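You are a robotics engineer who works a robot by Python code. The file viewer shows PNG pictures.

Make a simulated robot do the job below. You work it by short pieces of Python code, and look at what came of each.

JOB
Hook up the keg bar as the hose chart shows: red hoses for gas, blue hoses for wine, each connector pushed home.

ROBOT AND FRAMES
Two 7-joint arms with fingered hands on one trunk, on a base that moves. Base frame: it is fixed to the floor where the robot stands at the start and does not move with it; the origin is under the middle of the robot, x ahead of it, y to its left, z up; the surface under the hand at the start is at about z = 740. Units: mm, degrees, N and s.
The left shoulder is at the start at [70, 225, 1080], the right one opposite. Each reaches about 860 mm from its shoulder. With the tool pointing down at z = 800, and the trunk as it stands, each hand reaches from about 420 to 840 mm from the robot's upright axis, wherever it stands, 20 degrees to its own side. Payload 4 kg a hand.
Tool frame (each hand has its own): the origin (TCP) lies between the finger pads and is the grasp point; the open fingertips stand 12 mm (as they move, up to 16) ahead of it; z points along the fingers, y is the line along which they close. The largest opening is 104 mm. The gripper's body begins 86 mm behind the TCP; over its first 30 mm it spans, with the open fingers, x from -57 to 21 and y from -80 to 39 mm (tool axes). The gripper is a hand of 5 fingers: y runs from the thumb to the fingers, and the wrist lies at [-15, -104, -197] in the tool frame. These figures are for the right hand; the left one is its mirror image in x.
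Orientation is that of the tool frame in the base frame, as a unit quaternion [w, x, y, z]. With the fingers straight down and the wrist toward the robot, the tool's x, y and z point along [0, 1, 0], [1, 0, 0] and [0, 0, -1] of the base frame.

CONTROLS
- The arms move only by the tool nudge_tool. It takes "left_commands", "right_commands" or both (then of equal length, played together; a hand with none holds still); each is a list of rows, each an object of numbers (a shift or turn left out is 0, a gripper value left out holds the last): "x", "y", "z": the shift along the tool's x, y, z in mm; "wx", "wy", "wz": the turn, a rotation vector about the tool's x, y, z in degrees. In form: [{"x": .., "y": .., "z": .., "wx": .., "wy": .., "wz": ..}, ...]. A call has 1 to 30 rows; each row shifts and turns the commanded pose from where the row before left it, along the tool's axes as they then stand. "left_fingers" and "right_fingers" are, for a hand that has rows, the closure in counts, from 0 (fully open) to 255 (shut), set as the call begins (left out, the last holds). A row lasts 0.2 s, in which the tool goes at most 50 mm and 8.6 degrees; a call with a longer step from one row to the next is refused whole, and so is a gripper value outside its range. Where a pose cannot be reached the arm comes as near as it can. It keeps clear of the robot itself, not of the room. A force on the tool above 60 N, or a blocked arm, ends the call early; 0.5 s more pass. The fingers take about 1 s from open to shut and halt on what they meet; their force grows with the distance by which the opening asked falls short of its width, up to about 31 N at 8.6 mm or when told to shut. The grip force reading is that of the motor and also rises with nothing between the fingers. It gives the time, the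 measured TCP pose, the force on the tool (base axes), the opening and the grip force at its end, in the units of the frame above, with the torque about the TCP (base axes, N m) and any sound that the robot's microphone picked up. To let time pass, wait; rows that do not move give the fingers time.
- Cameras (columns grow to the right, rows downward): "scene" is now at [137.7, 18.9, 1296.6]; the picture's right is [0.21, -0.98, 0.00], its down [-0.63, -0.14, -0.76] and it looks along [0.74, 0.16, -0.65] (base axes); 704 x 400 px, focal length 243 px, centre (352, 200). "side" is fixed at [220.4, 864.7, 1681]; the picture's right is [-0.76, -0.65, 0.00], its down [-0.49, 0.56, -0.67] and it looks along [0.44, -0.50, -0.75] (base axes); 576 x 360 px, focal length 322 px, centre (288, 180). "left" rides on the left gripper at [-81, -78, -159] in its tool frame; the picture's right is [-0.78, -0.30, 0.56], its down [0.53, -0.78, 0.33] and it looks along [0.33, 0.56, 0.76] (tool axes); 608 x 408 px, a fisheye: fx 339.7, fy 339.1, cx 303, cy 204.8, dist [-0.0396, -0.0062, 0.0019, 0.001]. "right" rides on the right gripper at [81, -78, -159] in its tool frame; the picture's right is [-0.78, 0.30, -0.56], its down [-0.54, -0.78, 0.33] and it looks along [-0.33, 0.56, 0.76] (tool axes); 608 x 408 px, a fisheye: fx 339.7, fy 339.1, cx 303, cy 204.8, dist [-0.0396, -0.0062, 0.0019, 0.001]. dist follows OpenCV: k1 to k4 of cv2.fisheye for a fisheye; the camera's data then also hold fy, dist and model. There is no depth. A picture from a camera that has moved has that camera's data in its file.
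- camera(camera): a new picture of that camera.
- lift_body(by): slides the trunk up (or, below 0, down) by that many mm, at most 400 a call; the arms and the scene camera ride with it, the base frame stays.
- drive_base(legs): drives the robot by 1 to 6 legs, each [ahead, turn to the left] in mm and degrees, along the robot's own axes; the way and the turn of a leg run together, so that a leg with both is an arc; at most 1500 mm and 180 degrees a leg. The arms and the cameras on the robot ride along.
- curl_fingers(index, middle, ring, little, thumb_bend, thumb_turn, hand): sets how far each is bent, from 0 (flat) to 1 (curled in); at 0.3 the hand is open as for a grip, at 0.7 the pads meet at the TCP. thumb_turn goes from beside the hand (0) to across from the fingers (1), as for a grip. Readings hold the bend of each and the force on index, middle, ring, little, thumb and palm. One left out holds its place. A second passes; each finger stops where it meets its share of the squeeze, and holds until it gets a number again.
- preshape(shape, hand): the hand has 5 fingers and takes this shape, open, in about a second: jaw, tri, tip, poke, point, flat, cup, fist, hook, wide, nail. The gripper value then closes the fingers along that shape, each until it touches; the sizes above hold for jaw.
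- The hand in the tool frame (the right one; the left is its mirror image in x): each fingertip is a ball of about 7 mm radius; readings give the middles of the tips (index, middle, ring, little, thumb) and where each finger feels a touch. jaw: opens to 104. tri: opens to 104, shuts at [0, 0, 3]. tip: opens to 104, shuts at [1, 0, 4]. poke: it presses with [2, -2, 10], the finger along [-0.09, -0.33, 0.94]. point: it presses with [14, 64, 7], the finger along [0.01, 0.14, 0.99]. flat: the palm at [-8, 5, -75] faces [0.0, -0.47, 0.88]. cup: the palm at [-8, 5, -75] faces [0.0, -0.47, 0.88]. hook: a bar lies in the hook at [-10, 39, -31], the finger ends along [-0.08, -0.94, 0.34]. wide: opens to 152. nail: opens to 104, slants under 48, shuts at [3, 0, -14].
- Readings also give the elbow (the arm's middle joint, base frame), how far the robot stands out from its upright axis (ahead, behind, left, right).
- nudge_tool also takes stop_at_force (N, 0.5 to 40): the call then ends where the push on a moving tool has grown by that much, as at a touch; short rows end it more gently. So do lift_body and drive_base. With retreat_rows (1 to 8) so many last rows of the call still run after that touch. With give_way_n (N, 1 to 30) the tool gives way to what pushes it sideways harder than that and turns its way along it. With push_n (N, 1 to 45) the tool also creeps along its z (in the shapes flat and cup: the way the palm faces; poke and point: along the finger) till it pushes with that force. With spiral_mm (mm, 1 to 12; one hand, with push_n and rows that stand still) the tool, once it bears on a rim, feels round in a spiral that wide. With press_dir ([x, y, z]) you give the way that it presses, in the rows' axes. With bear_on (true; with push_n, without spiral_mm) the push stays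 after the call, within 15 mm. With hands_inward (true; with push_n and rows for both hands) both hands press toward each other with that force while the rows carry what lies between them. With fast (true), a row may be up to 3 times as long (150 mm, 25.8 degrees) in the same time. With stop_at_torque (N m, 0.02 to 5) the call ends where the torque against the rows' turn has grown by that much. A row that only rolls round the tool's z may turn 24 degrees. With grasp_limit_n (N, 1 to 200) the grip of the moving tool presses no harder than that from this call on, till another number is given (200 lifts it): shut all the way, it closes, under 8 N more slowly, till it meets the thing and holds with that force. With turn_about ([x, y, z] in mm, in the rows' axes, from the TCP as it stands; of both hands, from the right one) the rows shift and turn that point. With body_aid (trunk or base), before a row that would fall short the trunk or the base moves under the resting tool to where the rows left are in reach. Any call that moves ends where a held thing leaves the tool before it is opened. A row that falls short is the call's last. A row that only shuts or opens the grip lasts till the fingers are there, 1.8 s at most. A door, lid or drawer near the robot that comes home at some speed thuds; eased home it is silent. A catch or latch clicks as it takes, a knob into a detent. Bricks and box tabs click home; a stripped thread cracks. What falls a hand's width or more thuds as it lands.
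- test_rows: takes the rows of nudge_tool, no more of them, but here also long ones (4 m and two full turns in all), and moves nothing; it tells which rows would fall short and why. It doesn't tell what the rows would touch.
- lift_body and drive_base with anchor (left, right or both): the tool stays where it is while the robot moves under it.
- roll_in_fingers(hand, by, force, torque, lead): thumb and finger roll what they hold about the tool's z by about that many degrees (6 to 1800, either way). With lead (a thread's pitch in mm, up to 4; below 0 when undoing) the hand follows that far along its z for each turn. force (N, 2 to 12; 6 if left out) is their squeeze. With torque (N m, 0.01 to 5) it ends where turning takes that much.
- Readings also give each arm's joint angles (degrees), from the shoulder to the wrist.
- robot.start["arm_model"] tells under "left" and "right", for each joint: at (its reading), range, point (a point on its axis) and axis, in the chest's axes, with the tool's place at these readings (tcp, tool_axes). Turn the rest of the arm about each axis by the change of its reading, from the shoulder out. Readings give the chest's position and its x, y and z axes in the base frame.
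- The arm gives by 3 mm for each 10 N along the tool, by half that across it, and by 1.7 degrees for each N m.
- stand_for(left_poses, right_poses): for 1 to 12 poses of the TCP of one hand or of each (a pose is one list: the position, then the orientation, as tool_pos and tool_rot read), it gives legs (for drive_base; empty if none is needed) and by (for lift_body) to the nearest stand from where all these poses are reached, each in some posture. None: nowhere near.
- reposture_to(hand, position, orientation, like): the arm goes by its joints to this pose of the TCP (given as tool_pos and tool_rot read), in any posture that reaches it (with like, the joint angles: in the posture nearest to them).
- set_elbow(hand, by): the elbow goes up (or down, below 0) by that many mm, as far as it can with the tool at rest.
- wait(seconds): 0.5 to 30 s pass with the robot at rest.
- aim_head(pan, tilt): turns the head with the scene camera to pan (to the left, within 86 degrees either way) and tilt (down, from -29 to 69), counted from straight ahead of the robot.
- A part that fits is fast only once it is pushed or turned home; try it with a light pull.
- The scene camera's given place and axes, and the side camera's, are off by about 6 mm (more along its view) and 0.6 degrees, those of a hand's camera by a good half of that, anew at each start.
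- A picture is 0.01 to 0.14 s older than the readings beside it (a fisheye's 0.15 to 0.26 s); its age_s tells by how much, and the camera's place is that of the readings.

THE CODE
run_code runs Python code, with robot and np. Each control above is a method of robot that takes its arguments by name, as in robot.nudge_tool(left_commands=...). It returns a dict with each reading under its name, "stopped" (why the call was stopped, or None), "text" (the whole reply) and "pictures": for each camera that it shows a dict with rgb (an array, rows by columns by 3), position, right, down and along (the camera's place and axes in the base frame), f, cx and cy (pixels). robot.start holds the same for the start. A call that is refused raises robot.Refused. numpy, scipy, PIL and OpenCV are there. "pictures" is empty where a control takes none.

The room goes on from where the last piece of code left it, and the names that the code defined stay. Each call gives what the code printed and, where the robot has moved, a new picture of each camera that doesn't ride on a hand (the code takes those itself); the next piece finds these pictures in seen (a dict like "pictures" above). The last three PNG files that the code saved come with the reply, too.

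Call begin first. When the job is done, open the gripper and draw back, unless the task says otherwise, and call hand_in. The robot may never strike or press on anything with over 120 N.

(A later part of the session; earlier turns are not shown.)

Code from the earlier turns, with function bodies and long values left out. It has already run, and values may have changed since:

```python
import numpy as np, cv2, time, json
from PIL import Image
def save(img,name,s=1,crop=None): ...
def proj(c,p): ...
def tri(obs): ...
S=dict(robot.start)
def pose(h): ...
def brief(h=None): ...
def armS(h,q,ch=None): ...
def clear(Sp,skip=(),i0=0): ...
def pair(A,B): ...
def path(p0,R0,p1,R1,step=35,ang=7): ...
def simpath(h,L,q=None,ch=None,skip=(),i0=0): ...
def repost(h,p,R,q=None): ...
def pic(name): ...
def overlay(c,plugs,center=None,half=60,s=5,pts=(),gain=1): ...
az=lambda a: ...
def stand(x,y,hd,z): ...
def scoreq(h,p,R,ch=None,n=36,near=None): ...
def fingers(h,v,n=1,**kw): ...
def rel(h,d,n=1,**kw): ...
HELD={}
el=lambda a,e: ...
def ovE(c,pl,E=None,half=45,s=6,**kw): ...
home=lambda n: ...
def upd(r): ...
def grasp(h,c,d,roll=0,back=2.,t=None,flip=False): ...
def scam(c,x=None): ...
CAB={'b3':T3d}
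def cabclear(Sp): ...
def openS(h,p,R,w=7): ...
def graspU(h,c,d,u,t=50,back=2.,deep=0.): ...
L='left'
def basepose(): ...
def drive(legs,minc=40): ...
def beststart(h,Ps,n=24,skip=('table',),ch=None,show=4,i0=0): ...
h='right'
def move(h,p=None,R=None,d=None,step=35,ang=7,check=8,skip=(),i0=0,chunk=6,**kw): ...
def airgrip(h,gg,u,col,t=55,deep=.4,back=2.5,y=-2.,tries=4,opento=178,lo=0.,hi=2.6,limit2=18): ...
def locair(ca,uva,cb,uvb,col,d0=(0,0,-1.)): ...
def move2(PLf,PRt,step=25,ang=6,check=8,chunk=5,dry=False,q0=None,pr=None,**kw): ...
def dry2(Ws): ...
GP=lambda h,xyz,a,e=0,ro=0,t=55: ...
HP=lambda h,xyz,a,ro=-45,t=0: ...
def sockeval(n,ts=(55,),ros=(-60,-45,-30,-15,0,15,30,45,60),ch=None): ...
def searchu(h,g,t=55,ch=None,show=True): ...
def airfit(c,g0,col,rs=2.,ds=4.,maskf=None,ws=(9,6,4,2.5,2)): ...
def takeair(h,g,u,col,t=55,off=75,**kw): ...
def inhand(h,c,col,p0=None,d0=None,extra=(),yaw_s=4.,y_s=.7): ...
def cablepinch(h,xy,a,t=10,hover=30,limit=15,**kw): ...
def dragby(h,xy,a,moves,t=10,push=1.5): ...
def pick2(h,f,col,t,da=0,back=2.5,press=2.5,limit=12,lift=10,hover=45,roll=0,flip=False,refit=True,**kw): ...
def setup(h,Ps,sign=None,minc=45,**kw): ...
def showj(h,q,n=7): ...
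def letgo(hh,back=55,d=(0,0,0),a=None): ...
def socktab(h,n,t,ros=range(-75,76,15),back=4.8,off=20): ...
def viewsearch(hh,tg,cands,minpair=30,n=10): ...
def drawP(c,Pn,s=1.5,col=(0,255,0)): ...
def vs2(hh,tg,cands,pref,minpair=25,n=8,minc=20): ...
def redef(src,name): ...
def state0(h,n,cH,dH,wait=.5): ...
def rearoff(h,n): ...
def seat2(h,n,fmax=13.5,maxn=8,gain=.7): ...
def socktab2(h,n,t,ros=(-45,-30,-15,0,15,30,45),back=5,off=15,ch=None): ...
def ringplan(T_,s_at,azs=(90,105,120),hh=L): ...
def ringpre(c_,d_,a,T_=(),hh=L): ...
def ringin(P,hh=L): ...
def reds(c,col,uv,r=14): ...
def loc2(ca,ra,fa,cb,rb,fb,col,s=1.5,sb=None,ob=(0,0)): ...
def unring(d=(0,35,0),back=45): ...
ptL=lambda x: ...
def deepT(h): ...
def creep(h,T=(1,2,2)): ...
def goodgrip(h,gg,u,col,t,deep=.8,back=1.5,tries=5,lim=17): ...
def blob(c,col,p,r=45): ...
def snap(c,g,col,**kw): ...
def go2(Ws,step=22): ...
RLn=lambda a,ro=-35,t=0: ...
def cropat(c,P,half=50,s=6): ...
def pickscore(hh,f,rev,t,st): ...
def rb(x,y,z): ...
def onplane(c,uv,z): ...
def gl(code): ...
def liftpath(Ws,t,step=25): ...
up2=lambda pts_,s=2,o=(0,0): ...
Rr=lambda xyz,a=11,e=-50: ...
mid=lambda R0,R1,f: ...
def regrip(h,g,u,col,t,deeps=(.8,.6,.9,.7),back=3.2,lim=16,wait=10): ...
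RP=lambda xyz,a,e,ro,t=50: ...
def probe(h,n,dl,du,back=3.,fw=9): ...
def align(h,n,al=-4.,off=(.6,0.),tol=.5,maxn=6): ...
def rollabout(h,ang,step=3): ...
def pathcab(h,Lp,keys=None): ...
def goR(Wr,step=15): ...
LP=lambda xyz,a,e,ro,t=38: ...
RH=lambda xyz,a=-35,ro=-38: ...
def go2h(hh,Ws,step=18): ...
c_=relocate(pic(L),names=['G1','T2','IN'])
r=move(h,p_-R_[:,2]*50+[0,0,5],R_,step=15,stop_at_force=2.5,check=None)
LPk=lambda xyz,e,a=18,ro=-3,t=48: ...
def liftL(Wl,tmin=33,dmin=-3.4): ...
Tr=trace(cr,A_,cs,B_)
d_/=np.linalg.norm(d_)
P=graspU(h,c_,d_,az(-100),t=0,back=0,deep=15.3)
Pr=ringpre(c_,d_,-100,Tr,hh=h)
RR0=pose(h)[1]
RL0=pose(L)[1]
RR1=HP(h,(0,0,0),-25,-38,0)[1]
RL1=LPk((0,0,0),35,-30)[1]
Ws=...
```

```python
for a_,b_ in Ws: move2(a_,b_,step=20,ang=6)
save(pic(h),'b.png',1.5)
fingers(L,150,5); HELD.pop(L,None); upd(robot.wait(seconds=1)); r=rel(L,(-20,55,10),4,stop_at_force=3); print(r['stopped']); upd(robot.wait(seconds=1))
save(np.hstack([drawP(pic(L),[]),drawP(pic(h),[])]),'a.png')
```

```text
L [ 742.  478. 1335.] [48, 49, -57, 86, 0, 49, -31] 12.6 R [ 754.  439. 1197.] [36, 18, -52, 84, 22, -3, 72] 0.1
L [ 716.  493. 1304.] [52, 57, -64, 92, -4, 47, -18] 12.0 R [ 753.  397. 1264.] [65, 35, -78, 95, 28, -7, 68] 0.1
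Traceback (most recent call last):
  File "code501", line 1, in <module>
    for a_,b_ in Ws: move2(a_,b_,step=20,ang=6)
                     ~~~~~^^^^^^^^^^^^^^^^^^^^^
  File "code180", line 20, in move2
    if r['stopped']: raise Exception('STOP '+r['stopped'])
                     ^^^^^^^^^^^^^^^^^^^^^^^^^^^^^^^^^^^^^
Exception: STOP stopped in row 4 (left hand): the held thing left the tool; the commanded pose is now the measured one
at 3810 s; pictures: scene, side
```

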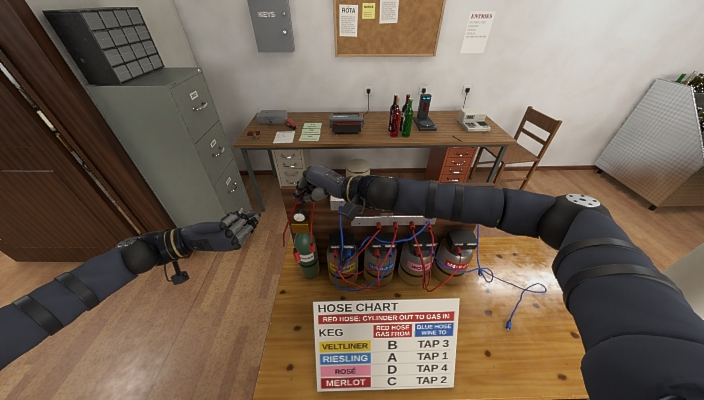

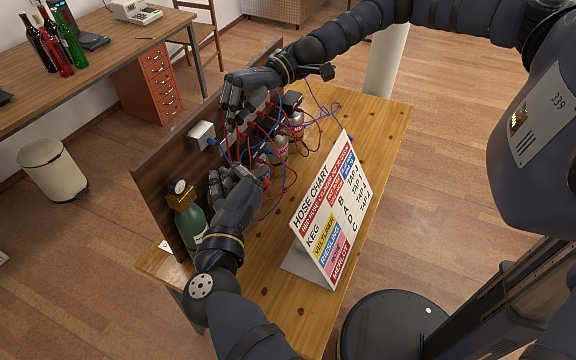

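```python
HELD.pop(L,None); fingers(L,150,4); r=rel(L,(-15,45,10),4,stop_at_force=3); upd(robot.wait(seconds=2)); brief(h); brief(L)
save(np.hstack([drawP(pic(L),[]),drawP(pic(h),[])]),'a.png')
for hd in (-8,0,9):
    ch=stand(152,257,hd,1445); print('hd',hd); socktab2(L,'IN',48,ros=(-15,0,15,30),ch=ch); socktab2(L,'OUT',45,ros=(-15,0,15),ch=ch)
    print('  ring',[round(scoreq(h,*HP(h,xyz,-32,-38),ch=ch,n=14)[0]) for xyz in [(730,280,1400),(770,110,1150),(770,320,1120)]])
```

```text
right p [ 749.5  381.4 1290.6] F [ 0.1  0.2 -1. ] gap 0.1 ff [0.1, 0.0, 0.0, 0.1, 0.0, 0.1] q [78, 38, -89, 98, 30, -7, 64] el [ 547. -105. 1389.]
left p [ 693.   526.2 1282.7] F [-0.2 -0.  -0.2] gap 42.3 ff [0.0, 0.0, 0.0, 0.1, 0.0, 0.0] q [53, 63, -66, 92, -7, 50, -12] el [ 279.  792. 1351.]
hd -8
IN 48 -15 (13.3, 'plugs', 13) cab b2 -2 13 score 45
IN 48 0 (21.2, 'mani', 2) cab b2 8 11 score 43
IN 48 15 (15.7, 'taps', 7) cab b2 18 11 score 38
IN 48 30 (15.0, 'taps', 7) cab r2 10 3 score 31
OUT 45 -15 (20.8, 'cyl', 7) cab b2 109 3 score 45
OUT 45 0 (20.9, 'cyl', 7) cab b2 101 3 score 45
OUT 45 15 (20.6, 'cyl', 6) cab b2 96 3 score 45
  ring [45, 45, 36]
hd 0
IN 48 -15 (13.3, 'plugs', 13) cab b2 -2 13 score 30
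IN 48 0 (21.2, 'mani', 2) cab b2 8 11 score 28
IN 48 15 (15.7, 'taps', 7) cab b2 18 11 score 24
IN 48 30 (15.0, 'taps', 7) cab r2 10 3 score 15
OUT 45 -15 (20.8, 'cyl', 7) cab b2 109 3 score 45
OUT 45 0 (20.9, 'cyl', 7) cab b2 101 3 score 45
OUT 45 15 (20.6, 'cyl', 6) cab b2 96 3 score 45
  ring [39, 45, 45]
hd 9
IN 48 -15 (13.3, 'plugs', 13) cab b2 -2 13 score -99
IN 48 0 (21.2, 'mani', 2) cab b2 8 11 score -99
IN 48 15 (15.7, 'taps', 7) cab b2 18 11 score -99
IN 48 30 (15.0, 'taps', 7) cab r2 10 3 score -99
OUT 45 -15 (20.8, 'cyl', 7) cab b2 109 3 score 32
OUT 45 0 (20.9, 'cyl', 7) cab b2 101 3 score 40
OUT 45 15 (20.6, 'cyl', 6) cab b2 96 3 score 39
  ring [31, 45, 45]
at 3819 s; pictures: scene, side, a.png
```

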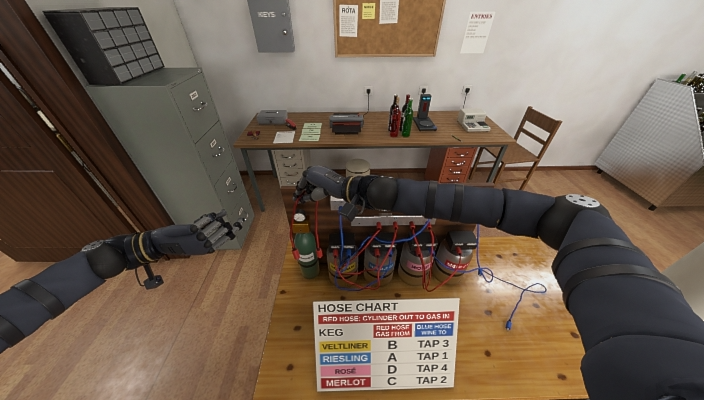

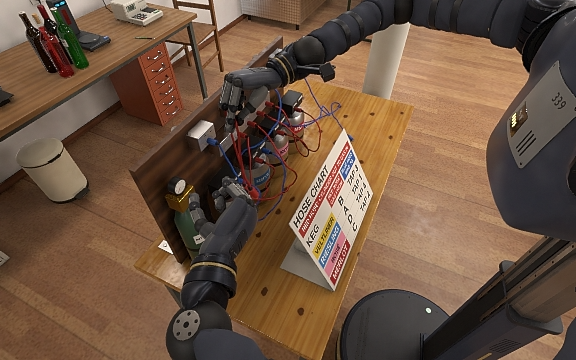

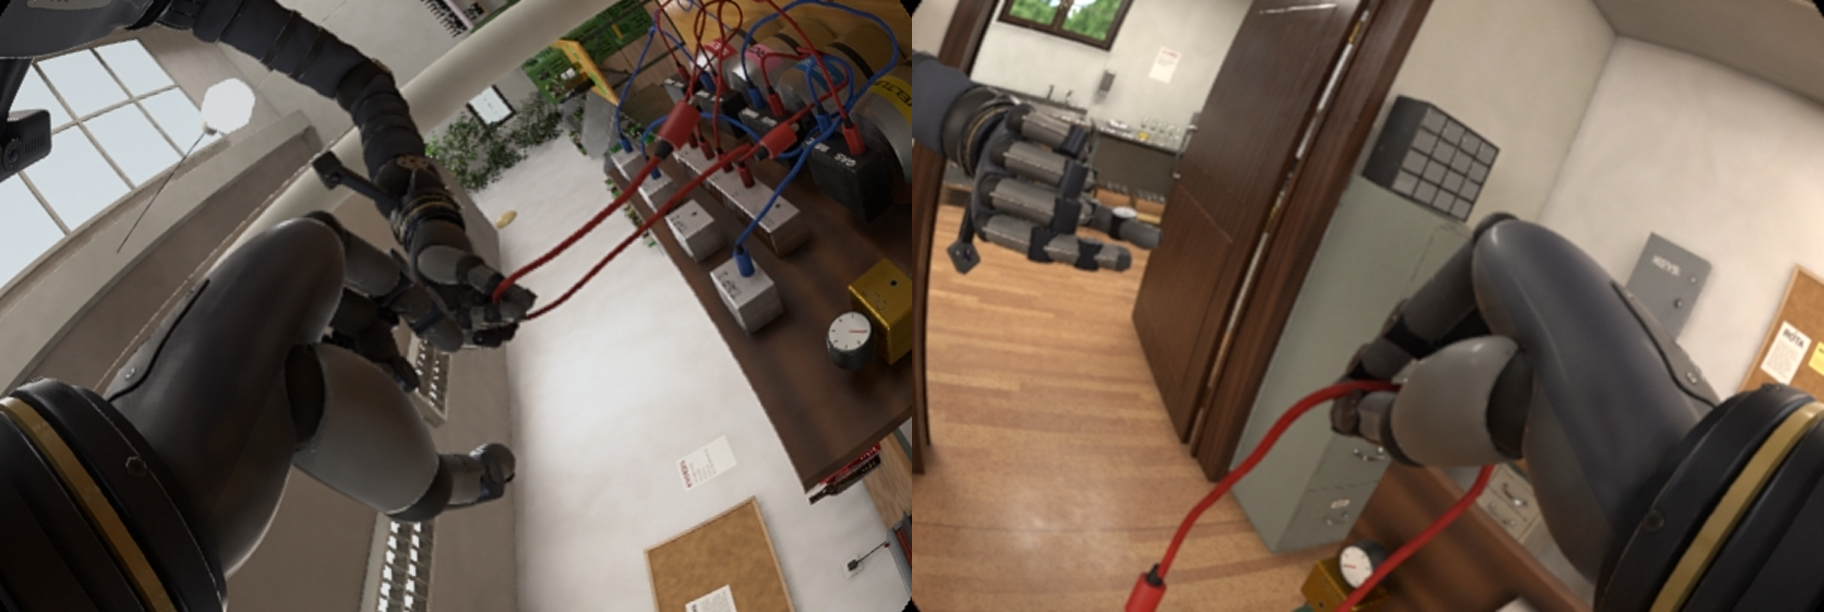

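```python
move(h,*HP(h,(730,390,1400),-12,-38,0),step=18,ang=4); p_,R_=pose(L); move(L,p_+[-10,70,0],R_)
drive([(0,-8-basepose()[2])]); move(h,*HP(h,(735,250,1410),-25,-38,0),step=15,ang=4); brief(h); brief(L)
LP=lambda xyz,a,e,ro,t=46:grasp(L,xyz,el(a,e),ro,t=t,back=3)
Pg=graspU(L,(750,235,1175),(0,0,-1.),az(50),t=46)
Ps=[(Pg[0]+az(75)*150+[0,0,20],Pg[1]),Pg,LP((800,230,1130),0,-40,-25),LP((850,215,1065),0,0,5),LP(home('IN')[0],0,0,5)]
out=beststart(L,Ps,i0=2,show=6); Lp=[]; pr=pose(L)
for P in Ps: Lp+=path(*pr,*P,30,8); pr=P
print(simpath(L,Lp,i0=2))
```

```text
sweep (203.3, 'board', 1, 'left') to 153 257 -8
base [ 154.7  255.8   -7.8 1444.2] None
right p [ 734.8  252.7 1409.3] F [0.5 0.4 0.4] gap 0.1 ff [0.0, 0.0, 0.0, 0.1, 0.0, 0.0] q [121, 26, -124, 92, 36, 19, 77] el [ 439. -137. 1589.]
left p [ 757.2  431.2 1284. ] F [ 0.4 -0.   0.5] gap 42.3 ff [0.1, 0.0, 0.0, 0.0, 0.1, 0.0] q [52, 67, -64, 84, -6, 62, -12] el [ 413.  749. 1363.]
18.1 [ 67.  45. -69.  61. 127. -65. -18.] (18.8, 'mani', 2) mg 39 self 157 [ 68.  17. -98.  56.  62. -14. -43.] ((15.7, 'board', 2), 208, 183)
18.1 [ 52.  36. -33.  61.  99. -79. -11.] (18.8, 'mani', 2) mg 37 self 126 [ 52.  14. -61.  56.  53. -29. -68.] ((9.0, 'board', 0), 182, 181)
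18.1 [ 49.  29. -18.  61.  86. -87. -11.] (18.8, 'mani', 2) mg 31 self 109 [ 47.  11. -48.  56.  48. -34. -75.] ((18.1, 'board', 0), 164, 177)
18.1 [ 47.  22.  -4.  61.  73. -94. -13.] (18.8, 'mani', 2) mg 23 self 86 [ 43.   7. -37.  56.  43. -38. -82.] ((29.6, 'board', 1), 145, 173)
18.1 [ 59.  41. -50.  61. 112. -71. -14.] (18.7, 'mani', 2) mg 40 self 143 [ 59.  17. -77.  56.  58. -23. -58.] ((9.4, 'board', 0), 197, 183)
18.0 [ 78.  46. -89.  61. 142. -59. -24.] (18.8, 'mani', 2) mg 23 self 161 [  77.   15. -118.   56.   51.   -6.  -14.] ((2.9, 'board', 0), 214, 183)
{'ok': True, 'clear': (18.8, 'mani', 2), 'self': 160, 'pair': 62, 'margin': 1, 'q': array([  83.2,   10.2, -134.4,   55.6,  -29. ,   -4.2,   80.6])}
at 3829 s; pictures: scene, side
```

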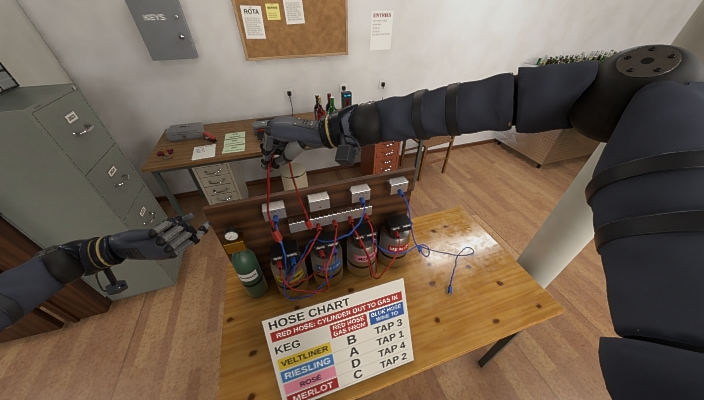

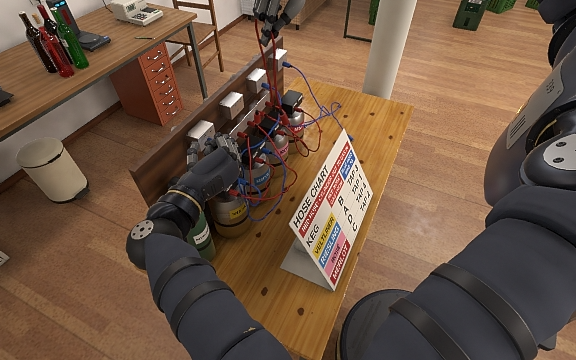

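```python
Pg=graspU(L,(750,235,1175),(0,0,-1.),az(72),t=46)
Ps=[(np.array([620,560,1270.]),Pg[1]),(Pg[0]+az(72)*130+[0,0,20],Pg[1]),Pg,LP((800,230,1130),0,-40,-35),LP((850,215,1065),0,0,5),LP(home('IN')[0],0,0,5)]
p_,R_=pose(L); print(simpath(L,path(p_,R_,np.array([670,560,1300.]),R_))); move(L,(670,560,1300),R_)
out=beststart(L,Ps,i0=2,show=8,n=36)
```

```text
{'ok': True, 'clear': (219.4, 'board', 1), 'self': 248, 'pair': 205, 'margin': 36, 'q': array([ 42.3,  87.3, -64. ,  86.9,   5.2,  78.7, -21.1])}
18.1 [ 40. 101. -56. 107. 150. -44. -18.] (18.7, 'mani', 2) mg 24 self 149 [ 62.  18. -85.  56.  60. -20. -53.] ((262.1, 'board', 0), 264, 294)
18.0 [ 85.  99. -94. 107. 138. -49.  -9.] (18.8, 'mani', 2) mg 23 self 161 [  74.   16. -111.   56.   59.   -9.  -28.] ((258.9, 'board', 0), 265, 292)
17.8 [-19.  66.  31. 107. 112. -69.   7.] (18.8, 'mani', 2) mg 37 self 135 [ 55.  16. -69.  56.  56. -26. -63.] ((202.6, 'board', 0), 247, 272)
17.8 [-10.  59.  30. 107. 106. -77.  10.] (18.8, 'mani', 2) mg 38 self 127 [ 52.  15. -62.  56.  53. -29. -67.] ((195.9, 'board', 0), 233, 265)
17.8 [ -3.  52.  30. 107. 100. -85.  12.] (18.8, 'mani', 2) mg 35 self 119 [ 49.  13. -55.  56.  51. -32. -71.] ((192.7, 'board', 0), 217, 258)
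17.8 [  3.  46.  32. 107.  94. -93.  13.] (18.8, 'mani', 2) mg 26 self 104 [ 47.  11. -49.  56.  48. -34. -75.] ((192.7, 'board', 0), 197, 251)
17.8 [   9.   39.   34.  107.   88. -101.   13.] (18.8, 'mani', 2) mg 17 self 80 [ 45.   9. -42.  56.  45. -36. -79.] ((195.4, 'board', 0), 176, 245)
0.6 [ 127.  102. -129.  107.  128.  -55.   -2.] (18.7, 'mani', 2) mg 1 self 160 [  83.   10. -135.   56.  149.    4.  -97.] ((272.1, 'board', 0), 263, 293)
at 3834 s; pictures: scene, side
```

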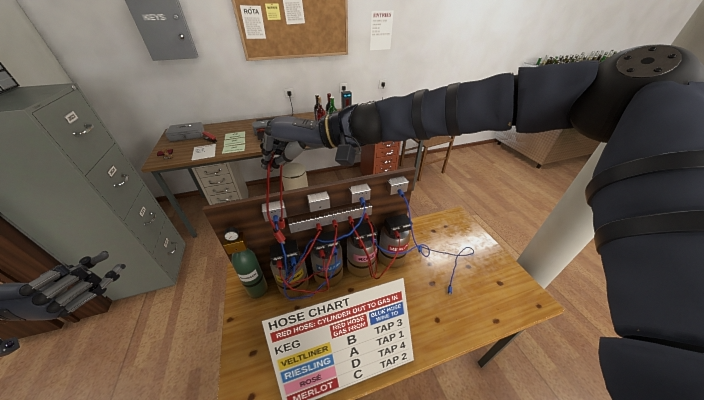

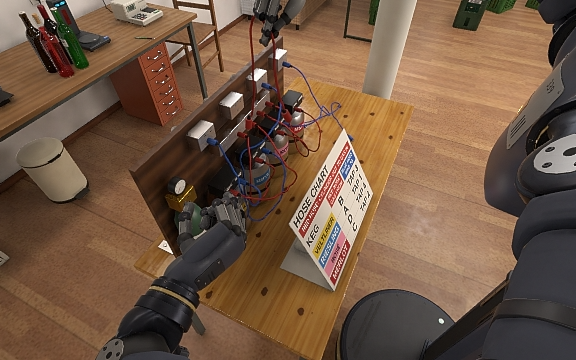

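```python
import inspect,time
repost(L,*Ps[0],out[2][1]); print(pose(L)[0].round(),np.round(S['left_joint angles']))
move(L,*Ps[1]); upd(robot.wait(seconds=8)); c=pic(L); cs=scam(pic('scene'))
Image.fromarray(c['rgb']).resize((1216,816),Image.LANCZOS).save('a.png')
Image.fromarray(cs['rgb']).resize((1408,800),Image.LANCZOS).save('b.png')
print(proj(c,(750,235,1175)),proj(cs,(750,235,1175)))
```

```text
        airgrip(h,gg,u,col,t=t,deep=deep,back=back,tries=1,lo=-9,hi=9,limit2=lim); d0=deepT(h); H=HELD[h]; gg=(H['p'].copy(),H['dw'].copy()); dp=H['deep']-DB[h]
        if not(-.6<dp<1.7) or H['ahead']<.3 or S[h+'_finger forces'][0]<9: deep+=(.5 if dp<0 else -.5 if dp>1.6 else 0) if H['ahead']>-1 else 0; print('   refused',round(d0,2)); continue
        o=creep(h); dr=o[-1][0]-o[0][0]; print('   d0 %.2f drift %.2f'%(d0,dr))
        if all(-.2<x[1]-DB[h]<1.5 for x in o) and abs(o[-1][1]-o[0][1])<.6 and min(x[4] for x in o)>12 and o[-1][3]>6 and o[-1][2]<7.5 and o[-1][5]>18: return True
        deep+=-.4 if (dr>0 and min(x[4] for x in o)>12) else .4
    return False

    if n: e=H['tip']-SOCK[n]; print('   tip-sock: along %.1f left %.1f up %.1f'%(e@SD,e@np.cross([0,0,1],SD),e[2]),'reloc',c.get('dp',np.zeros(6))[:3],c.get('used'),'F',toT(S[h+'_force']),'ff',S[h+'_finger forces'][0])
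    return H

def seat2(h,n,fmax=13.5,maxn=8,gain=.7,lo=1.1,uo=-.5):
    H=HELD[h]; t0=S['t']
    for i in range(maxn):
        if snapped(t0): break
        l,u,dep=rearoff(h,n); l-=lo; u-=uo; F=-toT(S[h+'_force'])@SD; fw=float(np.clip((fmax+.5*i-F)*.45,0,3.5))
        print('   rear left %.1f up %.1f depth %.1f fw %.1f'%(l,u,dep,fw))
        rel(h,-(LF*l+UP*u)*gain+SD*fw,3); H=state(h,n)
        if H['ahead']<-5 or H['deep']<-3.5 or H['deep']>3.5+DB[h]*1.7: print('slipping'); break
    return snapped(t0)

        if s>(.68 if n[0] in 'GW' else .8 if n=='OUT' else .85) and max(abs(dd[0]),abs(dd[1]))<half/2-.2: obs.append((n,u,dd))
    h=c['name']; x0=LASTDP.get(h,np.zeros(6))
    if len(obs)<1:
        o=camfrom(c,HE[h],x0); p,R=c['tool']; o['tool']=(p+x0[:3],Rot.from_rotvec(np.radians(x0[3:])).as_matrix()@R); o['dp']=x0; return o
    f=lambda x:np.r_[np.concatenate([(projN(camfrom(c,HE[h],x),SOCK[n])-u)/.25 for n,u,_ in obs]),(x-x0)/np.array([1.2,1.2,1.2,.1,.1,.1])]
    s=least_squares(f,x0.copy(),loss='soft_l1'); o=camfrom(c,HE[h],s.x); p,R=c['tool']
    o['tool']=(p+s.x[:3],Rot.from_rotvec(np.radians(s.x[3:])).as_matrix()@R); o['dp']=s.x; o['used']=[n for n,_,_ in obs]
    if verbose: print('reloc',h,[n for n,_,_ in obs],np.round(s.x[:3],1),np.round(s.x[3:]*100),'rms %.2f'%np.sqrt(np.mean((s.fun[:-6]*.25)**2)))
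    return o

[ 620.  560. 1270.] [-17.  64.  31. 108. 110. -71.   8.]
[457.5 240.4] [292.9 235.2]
at 3852 s; pictures: scene, side, a.png, b.png
```

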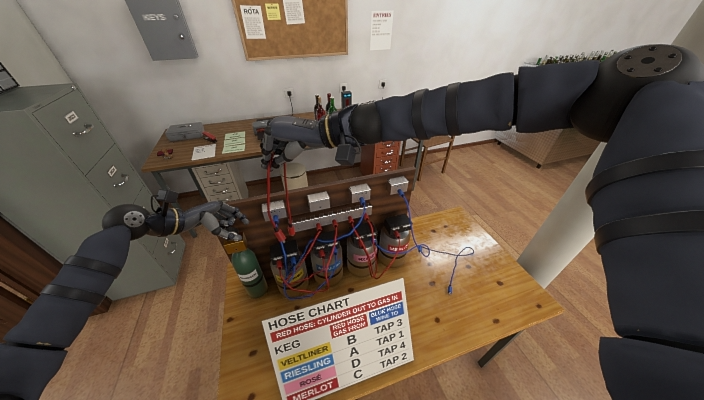

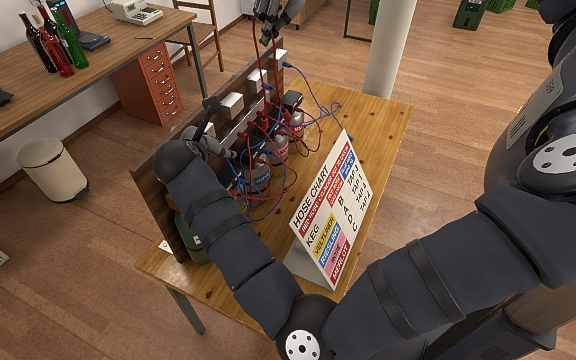

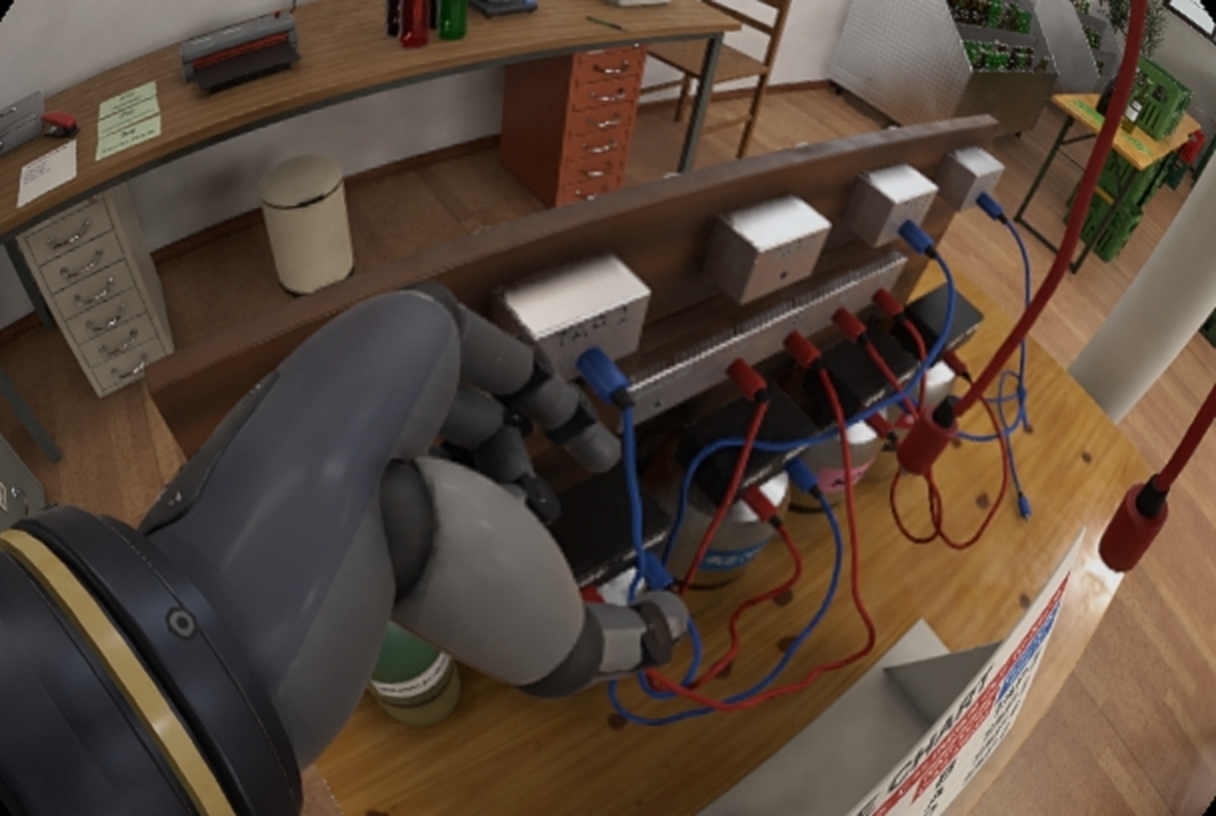

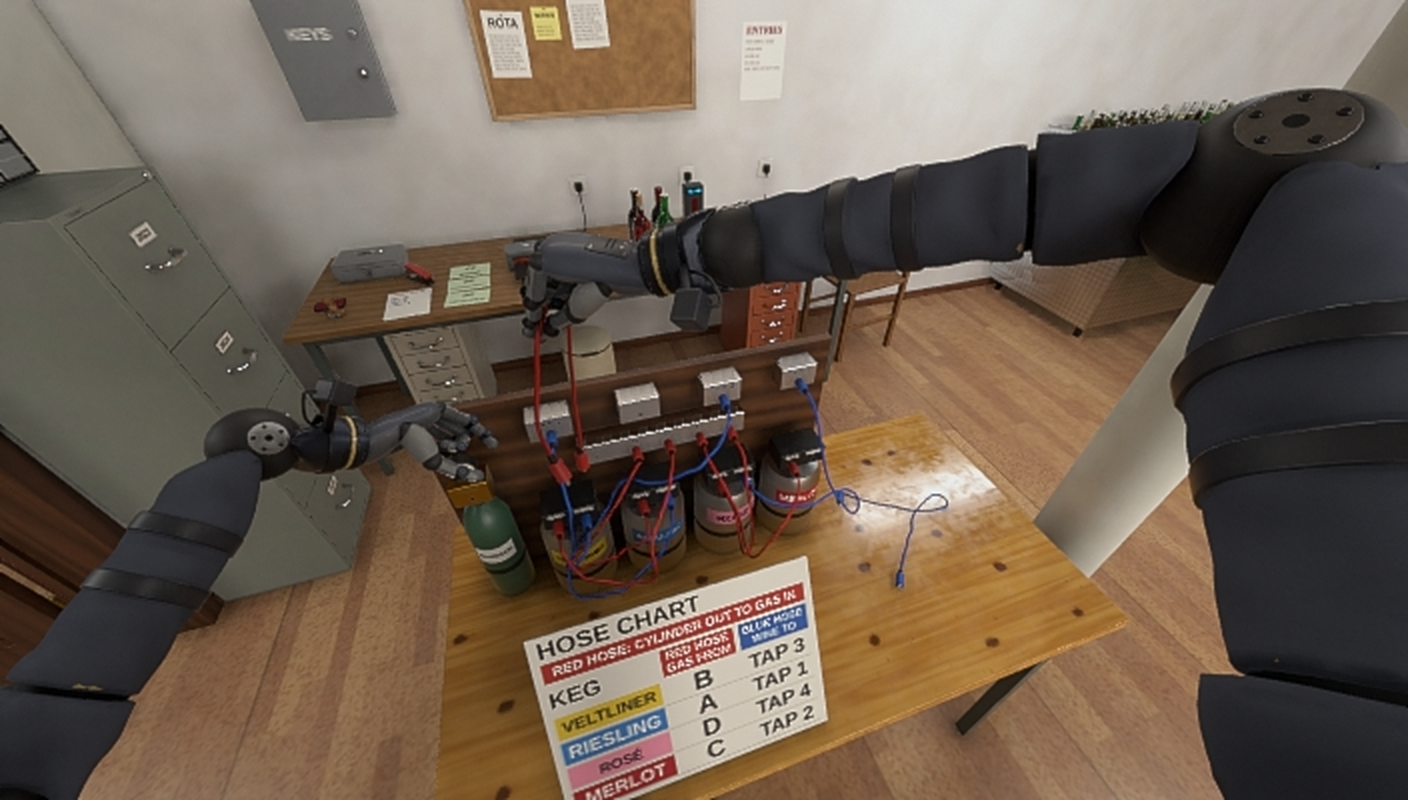

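```python
p1,e=tri([(c,925/2-.25,445/2-.25),(cs,582/2-.25,462/2-.25)]); print(p1,e)
p2,e=tri([(c,1133/2-.25,528/2-.25),(cs,560/2-.25,470/2-.25)]); print(p2,e)
q1,e=tri([(c,948/2-.25,408/2-.25),(cs,579/2-.25,445/2-.25)]); print(q1,e,(p1-q1)/np.linalg.norm(p1-q1))
d=(p1-q1)/np.linalg.norm(p1-q1)
g=airfit(c,(p1,d),'r',rs=3,ds=15,ws=(10,7,5,3,2.5,2)); print(g[:3],len(g[3]))
save(ovE(c,g[:2],g[3],half=50,s=6),'a.png')
```

```text
[ 755.   236.7 1191.6] [2.5, 2.5]
[ 683.8  260.8 1257.1] [0.4, 0.4]
[ 758.7  237.  1216.2] [0.6, 0.6] [-0.1 -0.  -1. ]
(array([ 757.6,  234.1, 1194.7]), array([-0., -0., -1.]), 0.24921626843082736) 42
        for i in range(10):
            o=offs(h,c2,g2); print('  ',round(g2[2],2),len(g2[3]),o)
            if g2[2]>.7 or len(g2[3])<22: save(ovE(c2,g2[:2],g2[3],gain=1.3),'a.png'); raise Exception('fit doubtful')
            if abs(o['deep']-deep)<.4 and abs(o['ahead']-back)<2 and abs(o['y']-y)<2 and abs(o['yaw'])<5 and abs(o['t']-t)<5: break
            p,R=graspU(h,gg[0],gg[1],u,t=t,deep=deep,back=back); tp=c2['tool'][0]
            if abs(o['yaw'])<4 and abs(o['t']-t)<4:
                R=c2['tool'][1]; dl=R.T@gg[1]; sg=1 if h=='left' else -1; p=gg[0]-R@(np.array([0,0,3.3])+back*dl+deep*np.array([sg*dl[2],0,-sg*dl[0]]))
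            p=p-R[:,1]*(y+.3); e=p-tp; n=np.linalg.norm(e); p=tp+e*max(.6,(n-1.2)/n)
            relto(h,c2,p,R); upd(robot.wait(seconds=.6)); c2=pic(h); g2=airfit(c2,gg,col,rs=3,ds=4); gg=g2[:2]
        fingers(h,255,8,grasp_limit_n=12)
        tp,R=c2['tool']; HELD[h]=dict(col=col,c=R.T@(gg[0]-tp),d=R.T@gg[1]); H=state(h); grip(h)
        save(np.hstack([ovE(c2,g2[:2],g2[3],gain=1.3),ovE(H['cam'],(H['p'],H['dw']),H['E'],gain=1.3)]),'a.png')
        if lo<=H['deep']<=hi and S[h+'_finger_gap']>6.5 and S[h+'_finger forces'][0]>8: fingers(h,255,1,grasp_limit_n=limit2); return True
        deep+=float(np.clip((1.3-H['deep'])*.25,-.6,.6))
    return False
at 3852 s; pictures: a.png
```

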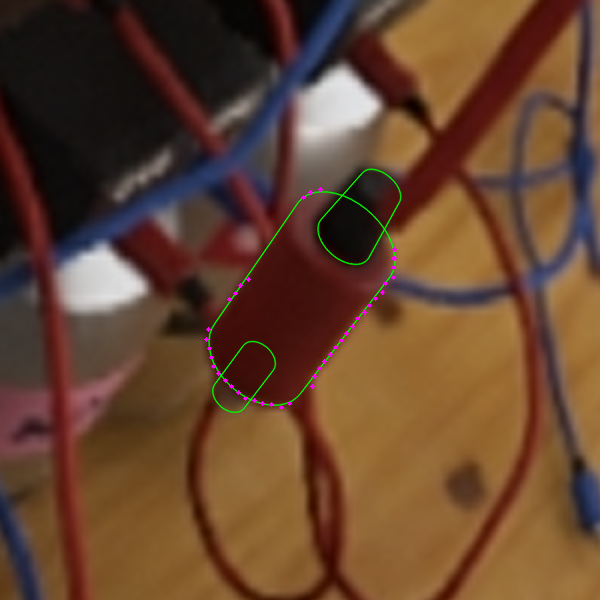

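```python
print({k:np.shape(v) for k,v in CAB.items()})
near=np.linspace((684,261,1240),(712,258,1400),20)
for a in (50,60,72,85,95):
    P=graspU(L,g[0],g[1],az(a),t=46); A=openS(L,*P,w=8); A2=np.array(A)
    dd=min((np.linalg.norm(A2[:,None,:3]-near[None],axis=2)-A2[:,3:4]).min(),999) if A2.ndim==2 else None
    print(a,clear(A),round(dd),cabclear(A),pair(A,armS(h,S['right_joint angles'])))
```

```text
{'b3': (63, 3), 'r3': (72, 3), 'b1': (74, 3), 'r4': (47, 3), 'r2': (99, 3), 'b2': (91, 3)}
50 (81.9, 'plugs', 7) 52 {'b3': (365, 0), 'r3': (308, 0), 'b1': (194, 0), 'r4': (258, 0), 'r2': (193, 0), 'b2': (65, 7)} 47.17126307018346
60 (86.2, 'plugs', 7) 42 {'b3': (367, 0), 'r3': (310, 0), 'b1': (195, 0), 'r4': (260, 0), 'r2': (193, 0), 'b2': (70, 7)} 44.26194235603856
72 (94.2, 'plugs', 7) 30 {'b3': (371, 0), 'r3': (313, 0), 'b1': (196, 0), 'r4': (262, 0), 'r2': (193, 0), 'b2': (79, 7)} 42.62546566969756
85 (105.2, 'plugs', 6) 18 {'b3': (375, 0), 'r3': (317, 0), 'b1': (198, 0), 'r4': (266, 0), 'r2': (194, 0), 'b2': (89, 6)} 41.15237721279128
95 (110.0, 'plugs', 2) 12 {'b3': (377, 1), 'r3': (320, 0), 'b1': (200, 0), 'r4': (269, 0), 'r2': (196, 0), 'b2': (91, 2)} 37.965820251922594
at 3852 s; pictures: none, as the robot has not moved
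```

```python
u=az(68)
try:
    ok=takeair(L,g[:2],u,'r',46,off=60,deep=-.3,back=2.5,tries=1,lim=16); print(ok)
except Exception as e: print('EXC',e)
brief()
```

```text
near [ 756.4  235.4 1193.8] [-0. -0. -1.] 0.4 46
tri [ 757.   227.7 1182.9] [1.0, 1.0] shift [  0.6  -7.7 -10.9]
   0.72 22 {'t': 34.7, 'yaw': 13.0, 'ahead': 12.1, 'deep': -6.0, 'y': -4.2}
EXC fit doubtful
left p [ 758.3  236.9 1198.7] F [-0.5 -0.1  0.1] gap 31.4 ff [0.1, 0.0, 0.1, 0.0, 0.1, 0.0] q [43, 30, -37, 88, 73, -59, 32] el [ 483.  594. 1245.]
right p [ 735.1  251.6 1409.7] F [ 0.1 -0.2 -0.3] gap 0.1 ff [0.0, 0.0, 0.1, 0.0, 0.0, 0.1] q [121, 26, -124, 92, 36, 19, 77] el [ 439. -137. 1589.]
at 3863 s; pictures: scene, side, a.png
```

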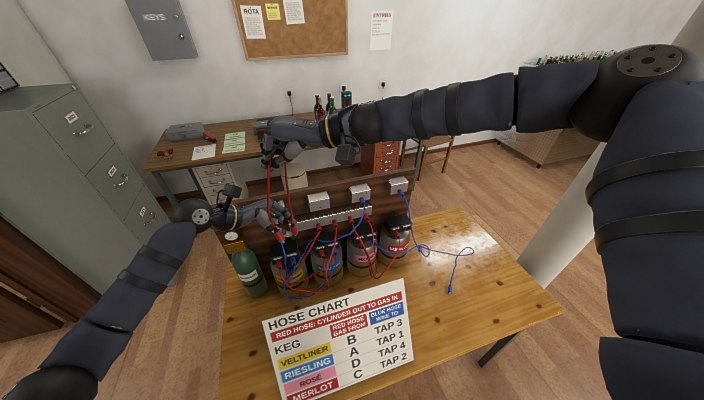

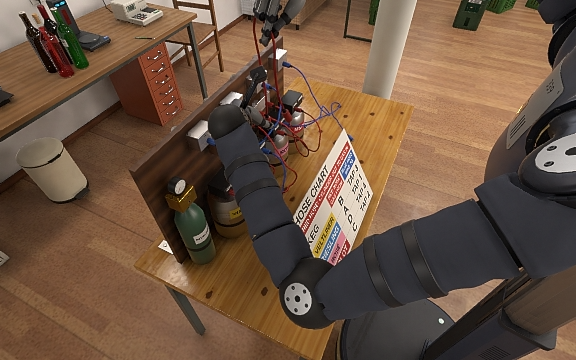

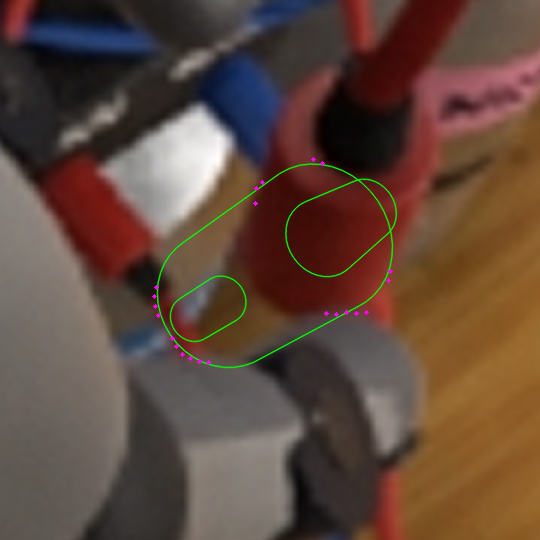

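```python
upd(robot.wait(seconds=3)); c=pic(L); cs=scam(pic('scene'))
tp,R=c['tool']
im=overlay(c,[(np.array([757,235,1194.]),np.array([0,0,-1.]))]) if False else c['rgb']
Image.fromarray(c['rgb'][150:400,200:500]).resize((1200,1000),Image.LANCZOS).save('a.png')
print(proj(c,tp+R[:,2]*3.3),proj(c,(757,235,1194)))
```

```text
[311.  263.6] [310.6 266.5]
    Eo=U+k[j][:,None]*N; a=c['rgb'].astype(np.float32); s_=a.sum(2)+30
    om=((a[...,2]-a[...,0])/s_>.12) if col=='r' else ((a[...,0]-np.maximum(a[...,1],a[...,2])*1.6)/s_>.17)
    for dd in (2.,3.5):
        Q2=Eo+dd*N; ok&=map_coordinates(om.astype(np.float32),[Q2[:,1],Q2[:,0]],order=1,mode='nearest')<.3
    return Eo[ok]
at 3868 s; pictures: scene, side, a.png
```

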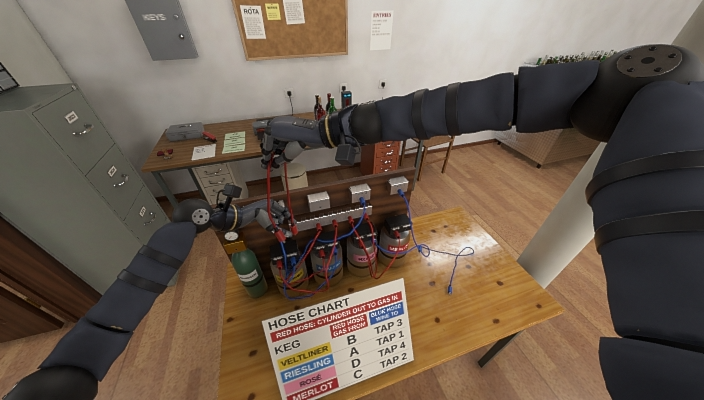

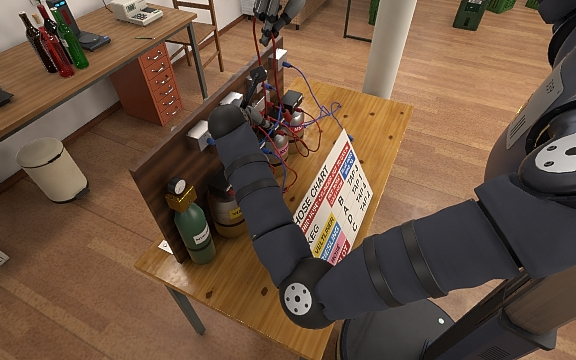

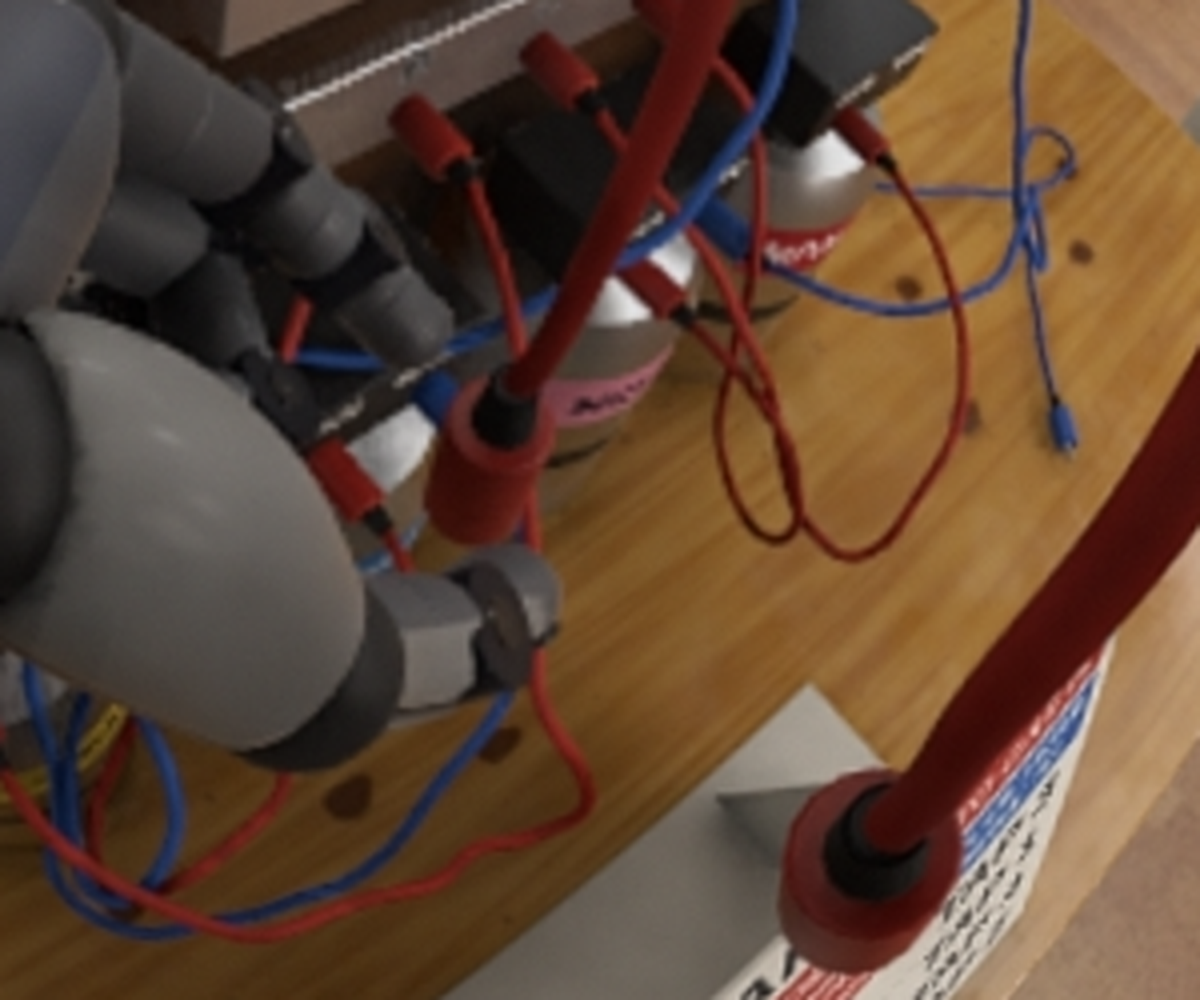

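```python
p,R=pose(L); move(L,p+u*60,R)
pl=pose(L); pr=pose(h); sh=np.array([-70,0,0.])
dry2([((pl[0]+sh,pl[1]),(pr[0]+sh,pr[1]))])
move2((pl[0]+sh,pl[1]),(pr[0]+sh,pr[1]),step=8)
upd(robot.wait(seconds=14)); c=pic(L); cs=scam(pic('scene'))
g0=(np.array([757,235,1194.])+sh,np.array([0,0,-1.]))
g=airfit(c,snap(c,g0,'r'),'r',rs=3,ds=15,ws=(10,7,5,3,2.5,2)); print(g[:3],len(g[3]))
save(ovE(c,g[:2],g[3],half=70,s=5),'a.png')
save(overlay(cs,[g[:2]],half=30,s=10),'b.png')
```

```text
True (106.0, 'plugs', 6, 'left') pair 90 {'left': 43, 'right': 24} {'left': [35, 41, -32, 101, 78, -59, 33], 'right': [122, 34, -120, 108, 37, 9, 73]} dist 220
L [ 711.  292. 1198.] [35, 41, -33, 101, 78, -58, 33] 31.4 R [ 667.  253. 1412.] [122, 34, -120, 109, 36, 8, 74] 0.1
(array([ 686.6,  231.4, 1196.8]), array([-0. , -0.1, -1. ]), 0.329891697780333) 58
at 3886 s; pictures: scene, side, a.png, b.png
```

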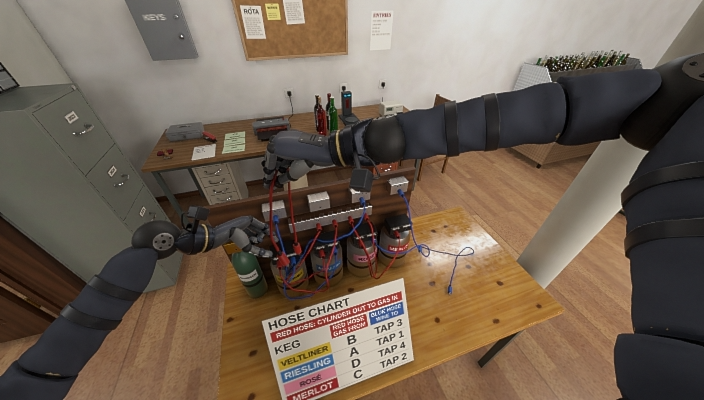

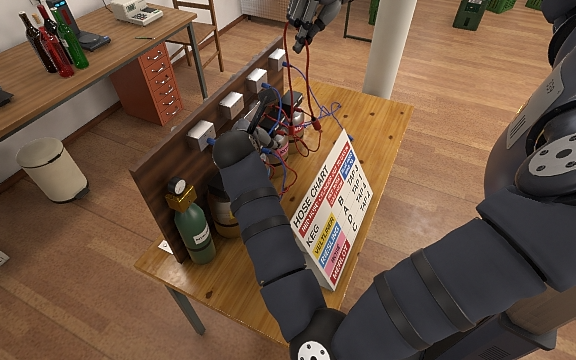

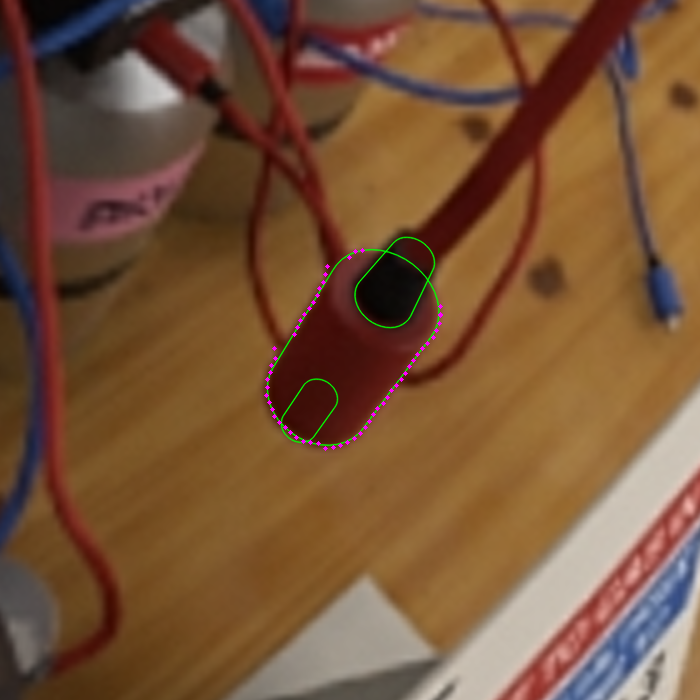

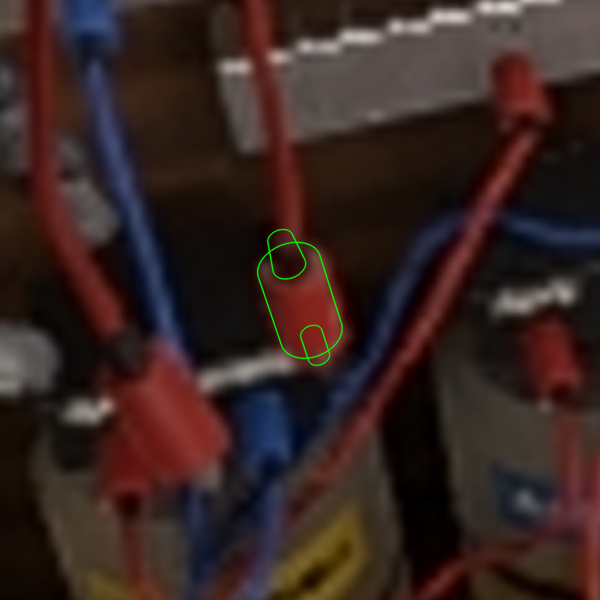

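```python
try:
    ok=takeair(L,g[:2],u,'r',46,off=40,deep=-.3,back=2.5,tries=1,lim=16); print(ok)
except Exception as e: print('EXC',e)
brief()
```

```text
near [ 687.1  232.6 1196.2] [-0.  -0.1 -1. ] 0.31 63
tri [ 681.9  245.3 1211.9] [2.3, 2.3] shift [-5.2 12.7 15.7]
EXC views disagree
left p [ 689.   233.  1201.6] F [-0.7 -0.6  0.1] gap 34.8 ff [0.1, 0.0, 0.0, 0.0, 0.1, 0.0] q [35, 36, -36, 105, 69, -56, 41] el [ 447.  628. 1226.]
right p [ 666.1  252.7 1411. ] F [ 0.8  0.4 -0.4] gap 0.1 ff [0.1, 0.1, 0.0, 0.0, 0.0, 0.0] q [122, 34, -120, 109, 36, 8, 74] el [ 412. -179. 1588.]
at 3890 s; pictures: scene, side, a.png
```

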